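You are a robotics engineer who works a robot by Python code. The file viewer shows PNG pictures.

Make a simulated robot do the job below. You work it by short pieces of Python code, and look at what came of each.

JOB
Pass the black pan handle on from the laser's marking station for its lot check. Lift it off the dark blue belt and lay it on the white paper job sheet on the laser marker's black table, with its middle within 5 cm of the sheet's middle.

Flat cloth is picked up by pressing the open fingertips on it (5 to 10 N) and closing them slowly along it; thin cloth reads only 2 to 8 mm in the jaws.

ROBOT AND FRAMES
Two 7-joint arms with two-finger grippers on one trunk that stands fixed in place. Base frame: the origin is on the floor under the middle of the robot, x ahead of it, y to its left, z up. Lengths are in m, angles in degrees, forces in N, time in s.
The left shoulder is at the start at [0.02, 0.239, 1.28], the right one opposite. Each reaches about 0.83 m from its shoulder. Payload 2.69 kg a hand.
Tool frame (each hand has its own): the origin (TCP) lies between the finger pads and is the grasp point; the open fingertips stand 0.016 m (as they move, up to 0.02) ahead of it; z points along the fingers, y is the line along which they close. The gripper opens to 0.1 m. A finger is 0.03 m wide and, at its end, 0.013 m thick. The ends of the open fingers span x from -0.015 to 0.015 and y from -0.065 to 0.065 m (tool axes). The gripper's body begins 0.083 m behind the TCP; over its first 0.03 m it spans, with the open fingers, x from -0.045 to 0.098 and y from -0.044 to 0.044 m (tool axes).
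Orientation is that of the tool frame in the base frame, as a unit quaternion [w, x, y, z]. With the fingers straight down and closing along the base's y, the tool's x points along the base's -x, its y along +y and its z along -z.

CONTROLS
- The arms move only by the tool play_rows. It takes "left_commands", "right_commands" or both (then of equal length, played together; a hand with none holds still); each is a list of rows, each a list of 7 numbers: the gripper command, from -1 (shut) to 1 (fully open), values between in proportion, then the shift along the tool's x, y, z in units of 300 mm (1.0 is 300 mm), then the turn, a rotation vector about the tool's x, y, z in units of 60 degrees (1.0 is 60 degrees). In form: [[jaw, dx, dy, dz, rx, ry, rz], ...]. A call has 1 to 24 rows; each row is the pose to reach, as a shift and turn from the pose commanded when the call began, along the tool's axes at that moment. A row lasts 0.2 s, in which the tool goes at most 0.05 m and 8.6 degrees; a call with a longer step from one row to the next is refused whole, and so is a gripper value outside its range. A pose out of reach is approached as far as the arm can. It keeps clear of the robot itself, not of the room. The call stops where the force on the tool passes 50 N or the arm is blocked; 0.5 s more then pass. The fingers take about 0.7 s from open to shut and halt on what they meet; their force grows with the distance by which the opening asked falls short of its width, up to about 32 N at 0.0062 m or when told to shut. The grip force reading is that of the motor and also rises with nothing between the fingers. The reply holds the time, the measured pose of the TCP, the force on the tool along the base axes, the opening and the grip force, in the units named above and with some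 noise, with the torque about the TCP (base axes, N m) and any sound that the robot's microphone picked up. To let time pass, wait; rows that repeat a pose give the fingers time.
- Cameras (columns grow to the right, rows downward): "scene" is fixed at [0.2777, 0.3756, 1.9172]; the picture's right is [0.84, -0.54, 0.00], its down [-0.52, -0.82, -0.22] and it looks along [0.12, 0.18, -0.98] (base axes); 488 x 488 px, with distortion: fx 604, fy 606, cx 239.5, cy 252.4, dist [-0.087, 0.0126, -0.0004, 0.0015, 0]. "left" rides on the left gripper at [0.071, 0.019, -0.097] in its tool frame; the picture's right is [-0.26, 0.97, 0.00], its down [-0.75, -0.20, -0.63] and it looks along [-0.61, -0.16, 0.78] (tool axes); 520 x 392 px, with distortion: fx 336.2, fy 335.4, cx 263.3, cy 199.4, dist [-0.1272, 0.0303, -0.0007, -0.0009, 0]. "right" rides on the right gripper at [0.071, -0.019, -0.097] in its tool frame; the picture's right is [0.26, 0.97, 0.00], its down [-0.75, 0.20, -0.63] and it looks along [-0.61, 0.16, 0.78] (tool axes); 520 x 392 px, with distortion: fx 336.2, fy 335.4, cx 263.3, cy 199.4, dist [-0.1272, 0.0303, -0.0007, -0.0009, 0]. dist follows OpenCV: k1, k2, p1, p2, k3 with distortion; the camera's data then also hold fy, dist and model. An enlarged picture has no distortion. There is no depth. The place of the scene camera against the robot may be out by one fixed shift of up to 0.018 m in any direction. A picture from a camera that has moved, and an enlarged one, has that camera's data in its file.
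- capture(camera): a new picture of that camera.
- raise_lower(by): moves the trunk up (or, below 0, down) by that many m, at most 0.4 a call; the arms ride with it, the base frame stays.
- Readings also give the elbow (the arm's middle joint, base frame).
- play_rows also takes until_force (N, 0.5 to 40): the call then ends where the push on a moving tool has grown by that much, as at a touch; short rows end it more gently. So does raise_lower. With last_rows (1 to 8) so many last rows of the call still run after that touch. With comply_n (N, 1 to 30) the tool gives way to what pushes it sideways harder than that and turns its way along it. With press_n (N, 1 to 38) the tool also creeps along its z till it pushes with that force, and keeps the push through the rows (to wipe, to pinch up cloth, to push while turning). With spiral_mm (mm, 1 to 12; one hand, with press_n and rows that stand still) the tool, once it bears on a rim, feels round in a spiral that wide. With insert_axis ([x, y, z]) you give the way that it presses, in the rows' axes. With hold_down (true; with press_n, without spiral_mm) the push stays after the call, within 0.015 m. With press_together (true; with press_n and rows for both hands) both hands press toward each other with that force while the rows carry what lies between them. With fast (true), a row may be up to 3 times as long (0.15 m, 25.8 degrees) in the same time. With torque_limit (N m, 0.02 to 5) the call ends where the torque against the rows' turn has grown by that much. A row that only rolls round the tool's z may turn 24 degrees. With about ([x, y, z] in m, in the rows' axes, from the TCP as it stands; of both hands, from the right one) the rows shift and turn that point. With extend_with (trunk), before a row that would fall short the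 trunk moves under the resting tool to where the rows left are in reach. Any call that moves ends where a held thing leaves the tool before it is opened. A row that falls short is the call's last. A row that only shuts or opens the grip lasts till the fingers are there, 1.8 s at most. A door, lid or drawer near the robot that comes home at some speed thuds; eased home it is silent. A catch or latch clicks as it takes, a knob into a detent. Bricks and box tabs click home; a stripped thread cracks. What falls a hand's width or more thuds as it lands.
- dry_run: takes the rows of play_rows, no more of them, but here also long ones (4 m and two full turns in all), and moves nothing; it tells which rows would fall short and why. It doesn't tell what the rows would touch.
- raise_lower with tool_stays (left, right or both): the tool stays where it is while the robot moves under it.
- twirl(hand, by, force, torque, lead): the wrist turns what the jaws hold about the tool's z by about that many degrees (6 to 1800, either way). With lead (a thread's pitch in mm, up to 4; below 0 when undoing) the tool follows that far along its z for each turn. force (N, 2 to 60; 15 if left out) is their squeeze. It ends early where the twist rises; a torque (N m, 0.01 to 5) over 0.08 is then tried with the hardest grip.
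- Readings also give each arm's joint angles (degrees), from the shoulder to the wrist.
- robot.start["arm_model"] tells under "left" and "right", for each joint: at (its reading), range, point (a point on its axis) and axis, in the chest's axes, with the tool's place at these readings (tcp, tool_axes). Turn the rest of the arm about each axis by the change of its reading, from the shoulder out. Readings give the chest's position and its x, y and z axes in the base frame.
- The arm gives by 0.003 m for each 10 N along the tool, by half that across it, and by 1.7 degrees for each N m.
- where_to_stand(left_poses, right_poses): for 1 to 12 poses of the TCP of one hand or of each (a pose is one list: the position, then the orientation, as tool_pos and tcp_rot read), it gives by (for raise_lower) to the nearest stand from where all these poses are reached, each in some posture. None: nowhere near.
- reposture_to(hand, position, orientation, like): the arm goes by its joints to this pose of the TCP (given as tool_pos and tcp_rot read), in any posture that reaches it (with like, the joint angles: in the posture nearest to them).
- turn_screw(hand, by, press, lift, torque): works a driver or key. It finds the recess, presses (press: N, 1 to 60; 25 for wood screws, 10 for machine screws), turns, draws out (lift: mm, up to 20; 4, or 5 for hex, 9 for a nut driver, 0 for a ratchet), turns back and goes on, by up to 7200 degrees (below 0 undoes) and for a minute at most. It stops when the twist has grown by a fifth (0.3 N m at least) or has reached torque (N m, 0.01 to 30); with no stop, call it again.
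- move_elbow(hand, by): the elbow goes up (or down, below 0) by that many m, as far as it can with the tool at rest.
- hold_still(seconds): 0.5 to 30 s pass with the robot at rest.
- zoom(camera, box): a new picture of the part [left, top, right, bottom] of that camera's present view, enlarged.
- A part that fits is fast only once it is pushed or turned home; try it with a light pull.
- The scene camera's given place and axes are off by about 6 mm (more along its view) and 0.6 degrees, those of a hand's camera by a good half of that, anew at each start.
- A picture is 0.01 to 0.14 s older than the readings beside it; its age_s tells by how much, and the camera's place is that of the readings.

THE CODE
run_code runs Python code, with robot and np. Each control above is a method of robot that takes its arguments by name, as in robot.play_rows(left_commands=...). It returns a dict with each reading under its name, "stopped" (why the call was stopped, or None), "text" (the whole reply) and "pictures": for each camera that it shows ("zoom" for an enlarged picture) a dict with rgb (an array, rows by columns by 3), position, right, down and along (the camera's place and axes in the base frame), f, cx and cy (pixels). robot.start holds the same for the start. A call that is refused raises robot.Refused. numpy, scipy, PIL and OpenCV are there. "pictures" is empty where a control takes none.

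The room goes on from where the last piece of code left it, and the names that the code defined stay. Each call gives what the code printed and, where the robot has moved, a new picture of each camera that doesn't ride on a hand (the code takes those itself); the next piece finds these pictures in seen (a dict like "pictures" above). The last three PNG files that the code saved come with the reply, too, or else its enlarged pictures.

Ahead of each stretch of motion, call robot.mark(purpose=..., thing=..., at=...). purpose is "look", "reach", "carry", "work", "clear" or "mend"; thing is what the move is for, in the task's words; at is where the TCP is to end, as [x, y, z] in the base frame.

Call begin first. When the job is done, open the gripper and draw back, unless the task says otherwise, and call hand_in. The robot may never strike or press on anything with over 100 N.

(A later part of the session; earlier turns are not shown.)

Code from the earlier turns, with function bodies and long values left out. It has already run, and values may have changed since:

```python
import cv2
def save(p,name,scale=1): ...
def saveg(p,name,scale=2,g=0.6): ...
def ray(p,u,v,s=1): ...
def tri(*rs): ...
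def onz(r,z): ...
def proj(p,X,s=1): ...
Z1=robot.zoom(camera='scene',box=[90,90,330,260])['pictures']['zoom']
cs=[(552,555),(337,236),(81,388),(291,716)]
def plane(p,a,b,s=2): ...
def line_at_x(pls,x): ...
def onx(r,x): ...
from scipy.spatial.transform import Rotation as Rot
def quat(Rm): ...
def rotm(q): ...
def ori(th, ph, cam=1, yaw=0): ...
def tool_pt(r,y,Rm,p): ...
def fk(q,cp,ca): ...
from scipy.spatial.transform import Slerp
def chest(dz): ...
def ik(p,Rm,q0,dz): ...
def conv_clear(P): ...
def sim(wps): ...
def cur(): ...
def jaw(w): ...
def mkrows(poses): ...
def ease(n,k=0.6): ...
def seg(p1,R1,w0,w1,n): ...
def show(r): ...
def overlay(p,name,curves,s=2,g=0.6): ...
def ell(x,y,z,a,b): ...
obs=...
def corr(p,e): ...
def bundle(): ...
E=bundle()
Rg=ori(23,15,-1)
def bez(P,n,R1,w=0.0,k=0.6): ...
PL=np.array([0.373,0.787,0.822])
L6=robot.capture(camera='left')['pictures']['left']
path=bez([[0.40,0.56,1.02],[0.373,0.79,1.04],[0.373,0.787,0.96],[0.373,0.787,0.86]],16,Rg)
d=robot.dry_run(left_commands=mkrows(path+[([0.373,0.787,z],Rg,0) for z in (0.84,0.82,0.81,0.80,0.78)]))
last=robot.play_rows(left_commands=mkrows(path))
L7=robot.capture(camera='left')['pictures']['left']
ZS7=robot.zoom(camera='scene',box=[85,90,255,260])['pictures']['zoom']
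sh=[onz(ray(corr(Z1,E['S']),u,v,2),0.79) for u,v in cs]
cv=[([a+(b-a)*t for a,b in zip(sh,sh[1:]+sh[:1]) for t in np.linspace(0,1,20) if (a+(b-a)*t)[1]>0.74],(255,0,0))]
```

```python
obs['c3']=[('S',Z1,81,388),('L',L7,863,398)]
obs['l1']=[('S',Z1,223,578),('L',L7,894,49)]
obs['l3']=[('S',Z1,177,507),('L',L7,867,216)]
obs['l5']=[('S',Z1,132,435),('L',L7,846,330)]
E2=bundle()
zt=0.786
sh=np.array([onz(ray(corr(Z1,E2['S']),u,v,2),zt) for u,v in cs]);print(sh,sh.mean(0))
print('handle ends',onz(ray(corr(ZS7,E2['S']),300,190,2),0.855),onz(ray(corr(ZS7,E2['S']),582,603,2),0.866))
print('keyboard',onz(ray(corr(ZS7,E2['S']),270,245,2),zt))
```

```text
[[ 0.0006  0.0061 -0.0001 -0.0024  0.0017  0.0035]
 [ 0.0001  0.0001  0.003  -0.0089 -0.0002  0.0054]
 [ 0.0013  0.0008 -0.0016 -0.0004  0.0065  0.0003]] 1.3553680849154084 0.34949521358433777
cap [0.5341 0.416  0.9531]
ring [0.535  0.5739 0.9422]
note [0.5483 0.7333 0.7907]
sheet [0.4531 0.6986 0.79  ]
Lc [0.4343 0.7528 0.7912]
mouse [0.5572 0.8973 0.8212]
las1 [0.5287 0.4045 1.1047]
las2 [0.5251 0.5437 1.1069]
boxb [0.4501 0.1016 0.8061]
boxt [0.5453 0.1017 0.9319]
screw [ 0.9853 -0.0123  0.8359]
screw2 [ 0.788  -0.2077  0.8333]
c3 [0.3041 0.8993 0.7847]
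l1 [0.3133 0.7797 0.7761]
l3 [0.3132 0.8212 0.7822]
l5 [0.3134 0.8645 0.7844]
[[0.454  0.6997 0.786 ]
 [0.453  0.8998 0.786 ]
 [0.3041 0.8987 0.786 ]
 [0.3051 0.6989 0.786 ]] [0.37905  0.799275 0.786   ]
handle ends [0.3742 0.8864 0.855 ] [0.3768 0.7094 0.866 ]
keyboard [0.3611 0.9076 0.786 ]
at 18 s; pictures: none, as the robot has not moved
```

```python
robot.mark(purpose='carry',thing='black pan handle',at=[0.373,0.787,0.815])
p0,R0=cur()
zs=[0.856,0.851,0.846,0.841,0.836,0.831,0.827,0.8235,0.8205,0.818,0.8155,0.813,0.8105,0.808,0.8055,0.803]
poses=[([p0[0]+0.002*min(1,(i+1)/6),p0[1],z],R0,0) for i,z in enumerate(zs)]
last=robot.play_rows(left_commands=mkrows(poses),until_force=2.5);show(last);print(last['text'][:300])
L8=robot.capture(camera='left')['pictures']['left']
ZS8=robot.zoom(camera='scene',box=[85,90,255,260])['pictures']['zoom']
saveg(L8,'l.png',g=0.8);saveg(ZS8,'s.png')
```

```text
{'stopped': "stopped in row 16 (left hand): the force on the tool changed by as much as was asked; the commanded pose now lies on the row's line, as far along as the tool got", 'time_s': 21.8, 'left_tool_pos': [0.3744, 0.7862, 0.8091], 'left_tcp_rot': [-0.23, 0.705, -0.669, 0.047], 'left_contact_force': [0.9, 0.1, 1.0], 'left_ft_torque': [0.02, 0.01, 0.03], 'left_opening': 0.0235, 'left_grasp_force': 28.0, 'left_joint angles': [102.1, 62.3, -9.2, 49.7, 30.0, -23.9, 4.9], 'left_elbow': [0.1715, 0.5281, 1.1809], 'right_tool_pos': [0.3589, 0.0572, 1.1288], "left joints allow a turn about the tool's z of": [220.0, -180.0], 'chest position': [0.0198, 0.0001, 1.1796]}
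time_s: 21.8
left_tool_pos: [0.3744, 0.7862, 0.8091]
left_tcp_rot: [-0.23, 0.705, -0.669, 0.047]
left_contact_force: [0.9, 0.1, 1.0]
left_ft_torque: [0.02, 0.01, 0.03]
left_opening: 0.0235
left_grasp_force: 28.0
left_joint angles: [102.1, 62.3, -9.2, 49.7, 30.0, -23.9, 4.9]
left_elbow: [0.1715, 0.52
at 22 s; pictures: scene, l.png, s.png
```

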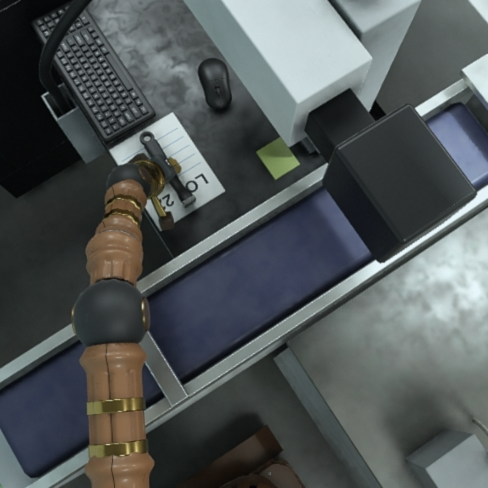

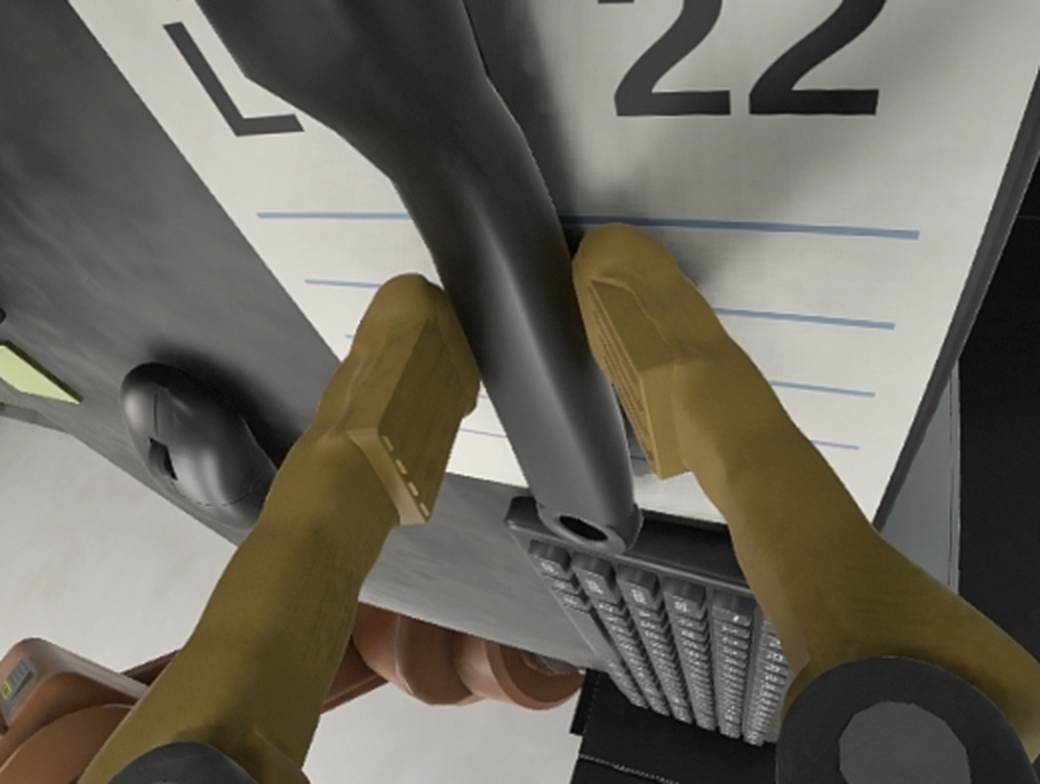

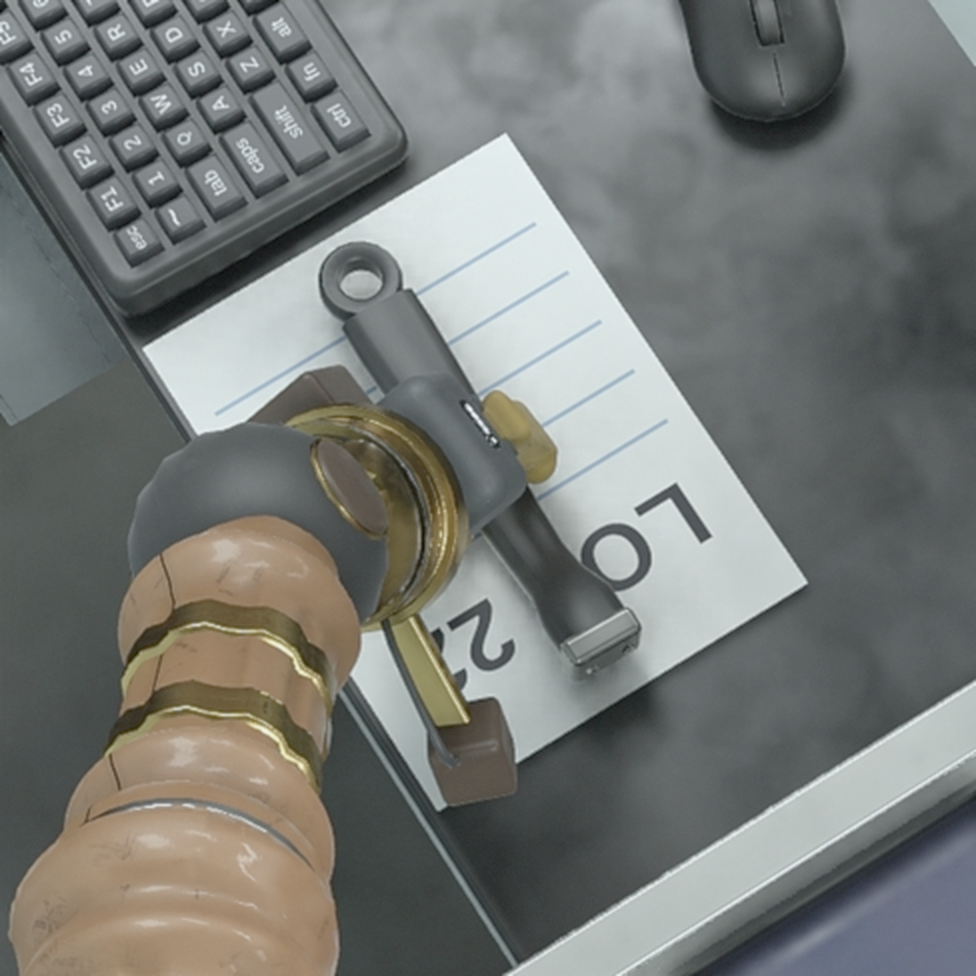

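```python
end=[0.345,0.765,0.99]
robot.mark(purpose='clear',thing='black pan handle',at=end)
p0,R0=cur()
poses=[(p0+[0,0,dz],R0,w) for dz,w in [(0.0003,0.024),(0.0012,0.028),(0.0025,0.033),(0.0042,0.040),(0.007,0.048),(0.011,0.056)]]
q0=poses[-1][0];q1=q0-0.06*R0[:,2];q2=np.array(end)
for t in ease(9): poses.append(((1-t)**2*q0+2*t*(1-t)*q1+t*t*q2,R0,min(0.1,0.06+0.06*t)))
last=robot.play_rows(left_commands=mkrows(poses));show(last);print([l for l in last['text'].split('\n') if 'sound' in l or 'heard' in l])
L9=robot.capture(camera='left')['pictures']['left']
ZS9=robot.zoom(camera='scene',box=[85,90,255,260])['pictures']['zoom']
saveg(L9,'l.png',g=0.8);saveg(ZS9,'s.png')
```

```text
{'stopped': None, 'time_s': 26.2, 'left_tool_pos': [0.345, 0.765, 0.9885], 'left_tcp_rot': [-0.232, 0.706, -0.668, 0.047], 'left_contact_force': [0.1, -1.4, -0.1], 'left_ft_torque': [0.01, 0.0, 0.01], 'left_opening': 0.1, 'left_grasp_force': 0.0, 'left_joint angles': [150.7, 47.7, -50.0, 76.3, 25.9, -27.6, 7.7], 'left_elbow': [0.1359, 0.4904, 1.3464], 'right_tool_pos': [0.3589, 0.0576, 1.1288], "left joints allow a turn about the tool's z of": [220.0, -180.0], 'chest position': [0.0198, 0.0004, 1.1796]}
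[]
at 26 s; pictures: scene, l.png, s.png
```

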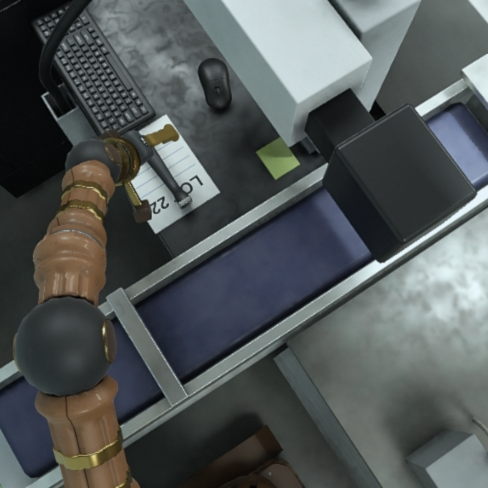

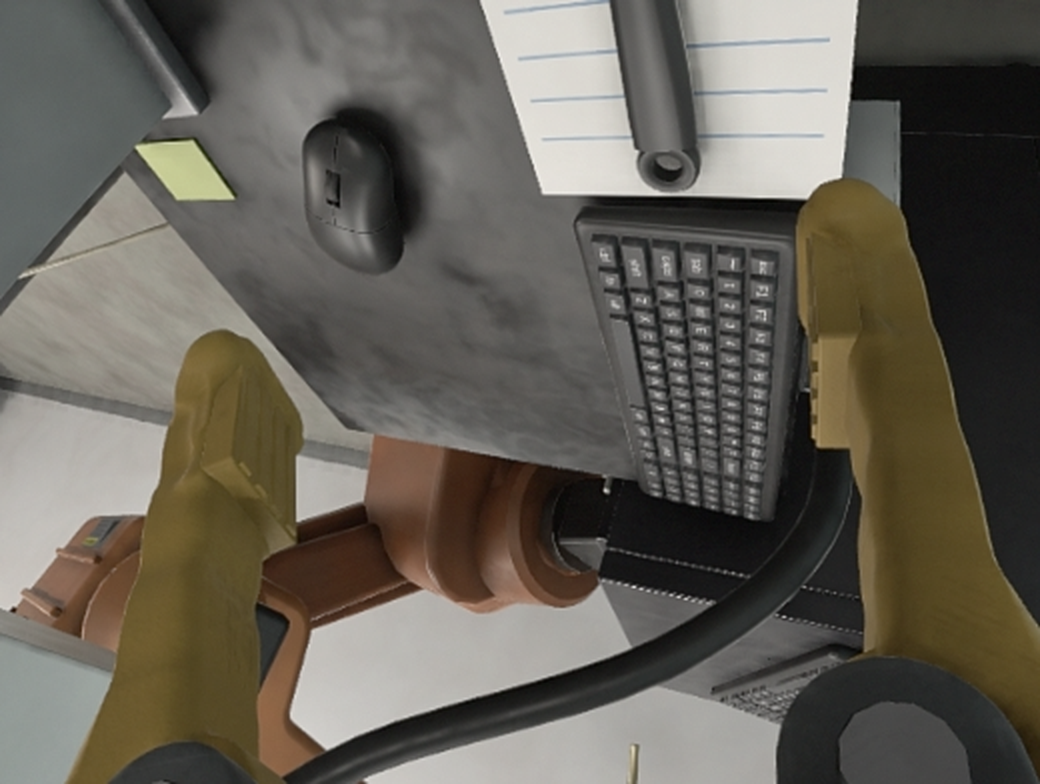

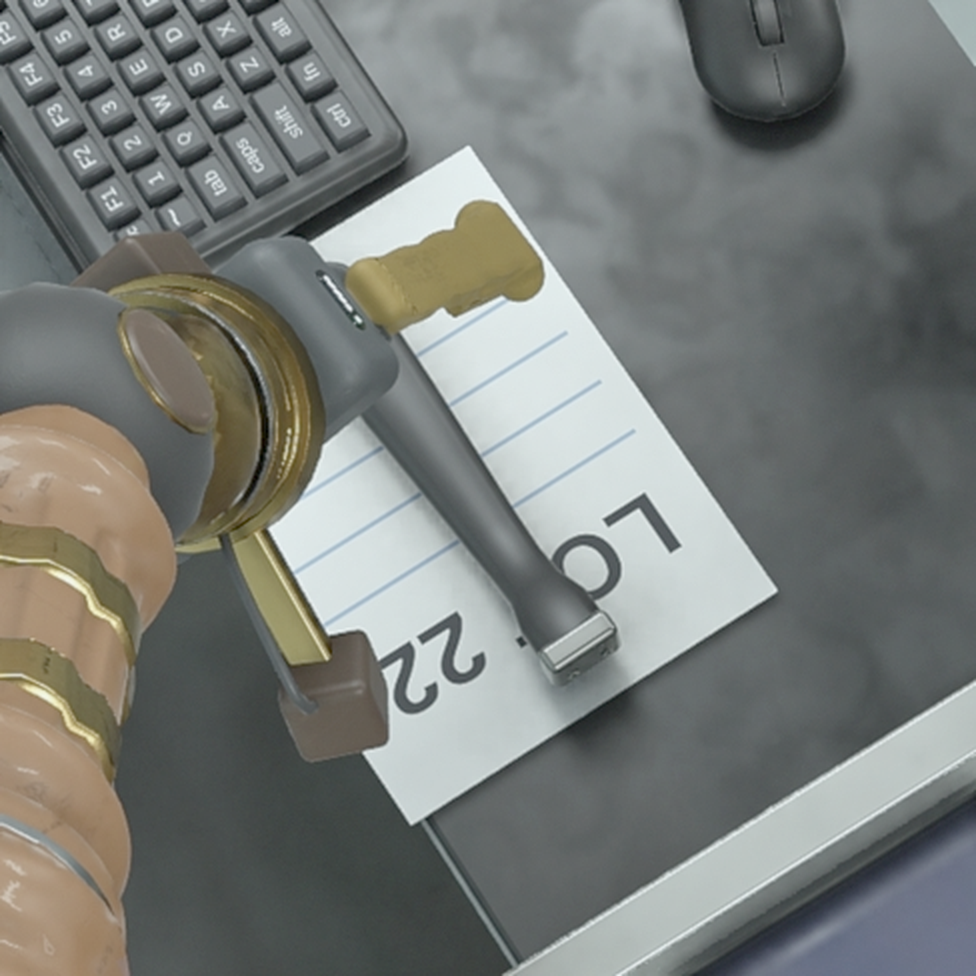

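```python
Zc=corr(ZS9,E2['S']);Lc=corr(L9,E2['L'])
c=[onz(ray(Zc,u,v,2),0.781) for u,v in [(778,591),(469,146),(412,826)]]
mid=(c[1]+c[2])/2
old=np.mean([onz(ray(corr(Z1,E2['S']),u,v,2),0.781) for u,v in cs],0)
cap=onz(ray(Zc,586,650,2),0.815);ring=onz(ray(Lc,668,191,2),0.805)
print(mid,old,np.linalg.norm(mid-old),cap,ring,np.linalg.norm(((cap+ring)/2-mid)[:2]))
import time;time.sleep(1.5)
Z10=robot.zoom(camera='scene',box=[85,90,255,260])['pictures']['zoom']
d=np.abs(cv2.GaussianBlur(Z10['rgb'],(5,5),0).astype(int)-cv2.GaussianBlur(ZS9['rgb'],(5,5),0));print(d.max(),d.mean())
```

```text
[0.3675 0.8023 0.781 ] [0.379475 0.801175 0.781   ] 0.01202772838070433 [0.3743 0.7111 0.815 ] [0.3676 0.8804 0.805 ] 0.007403039916142611
2 0.3493124608080265
at 26 s; pictures: 105_zoom.png
```

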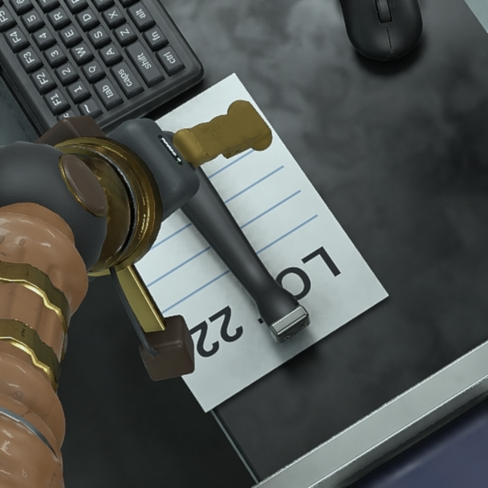

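Request:
hand_in()

```text
Handed in.
```

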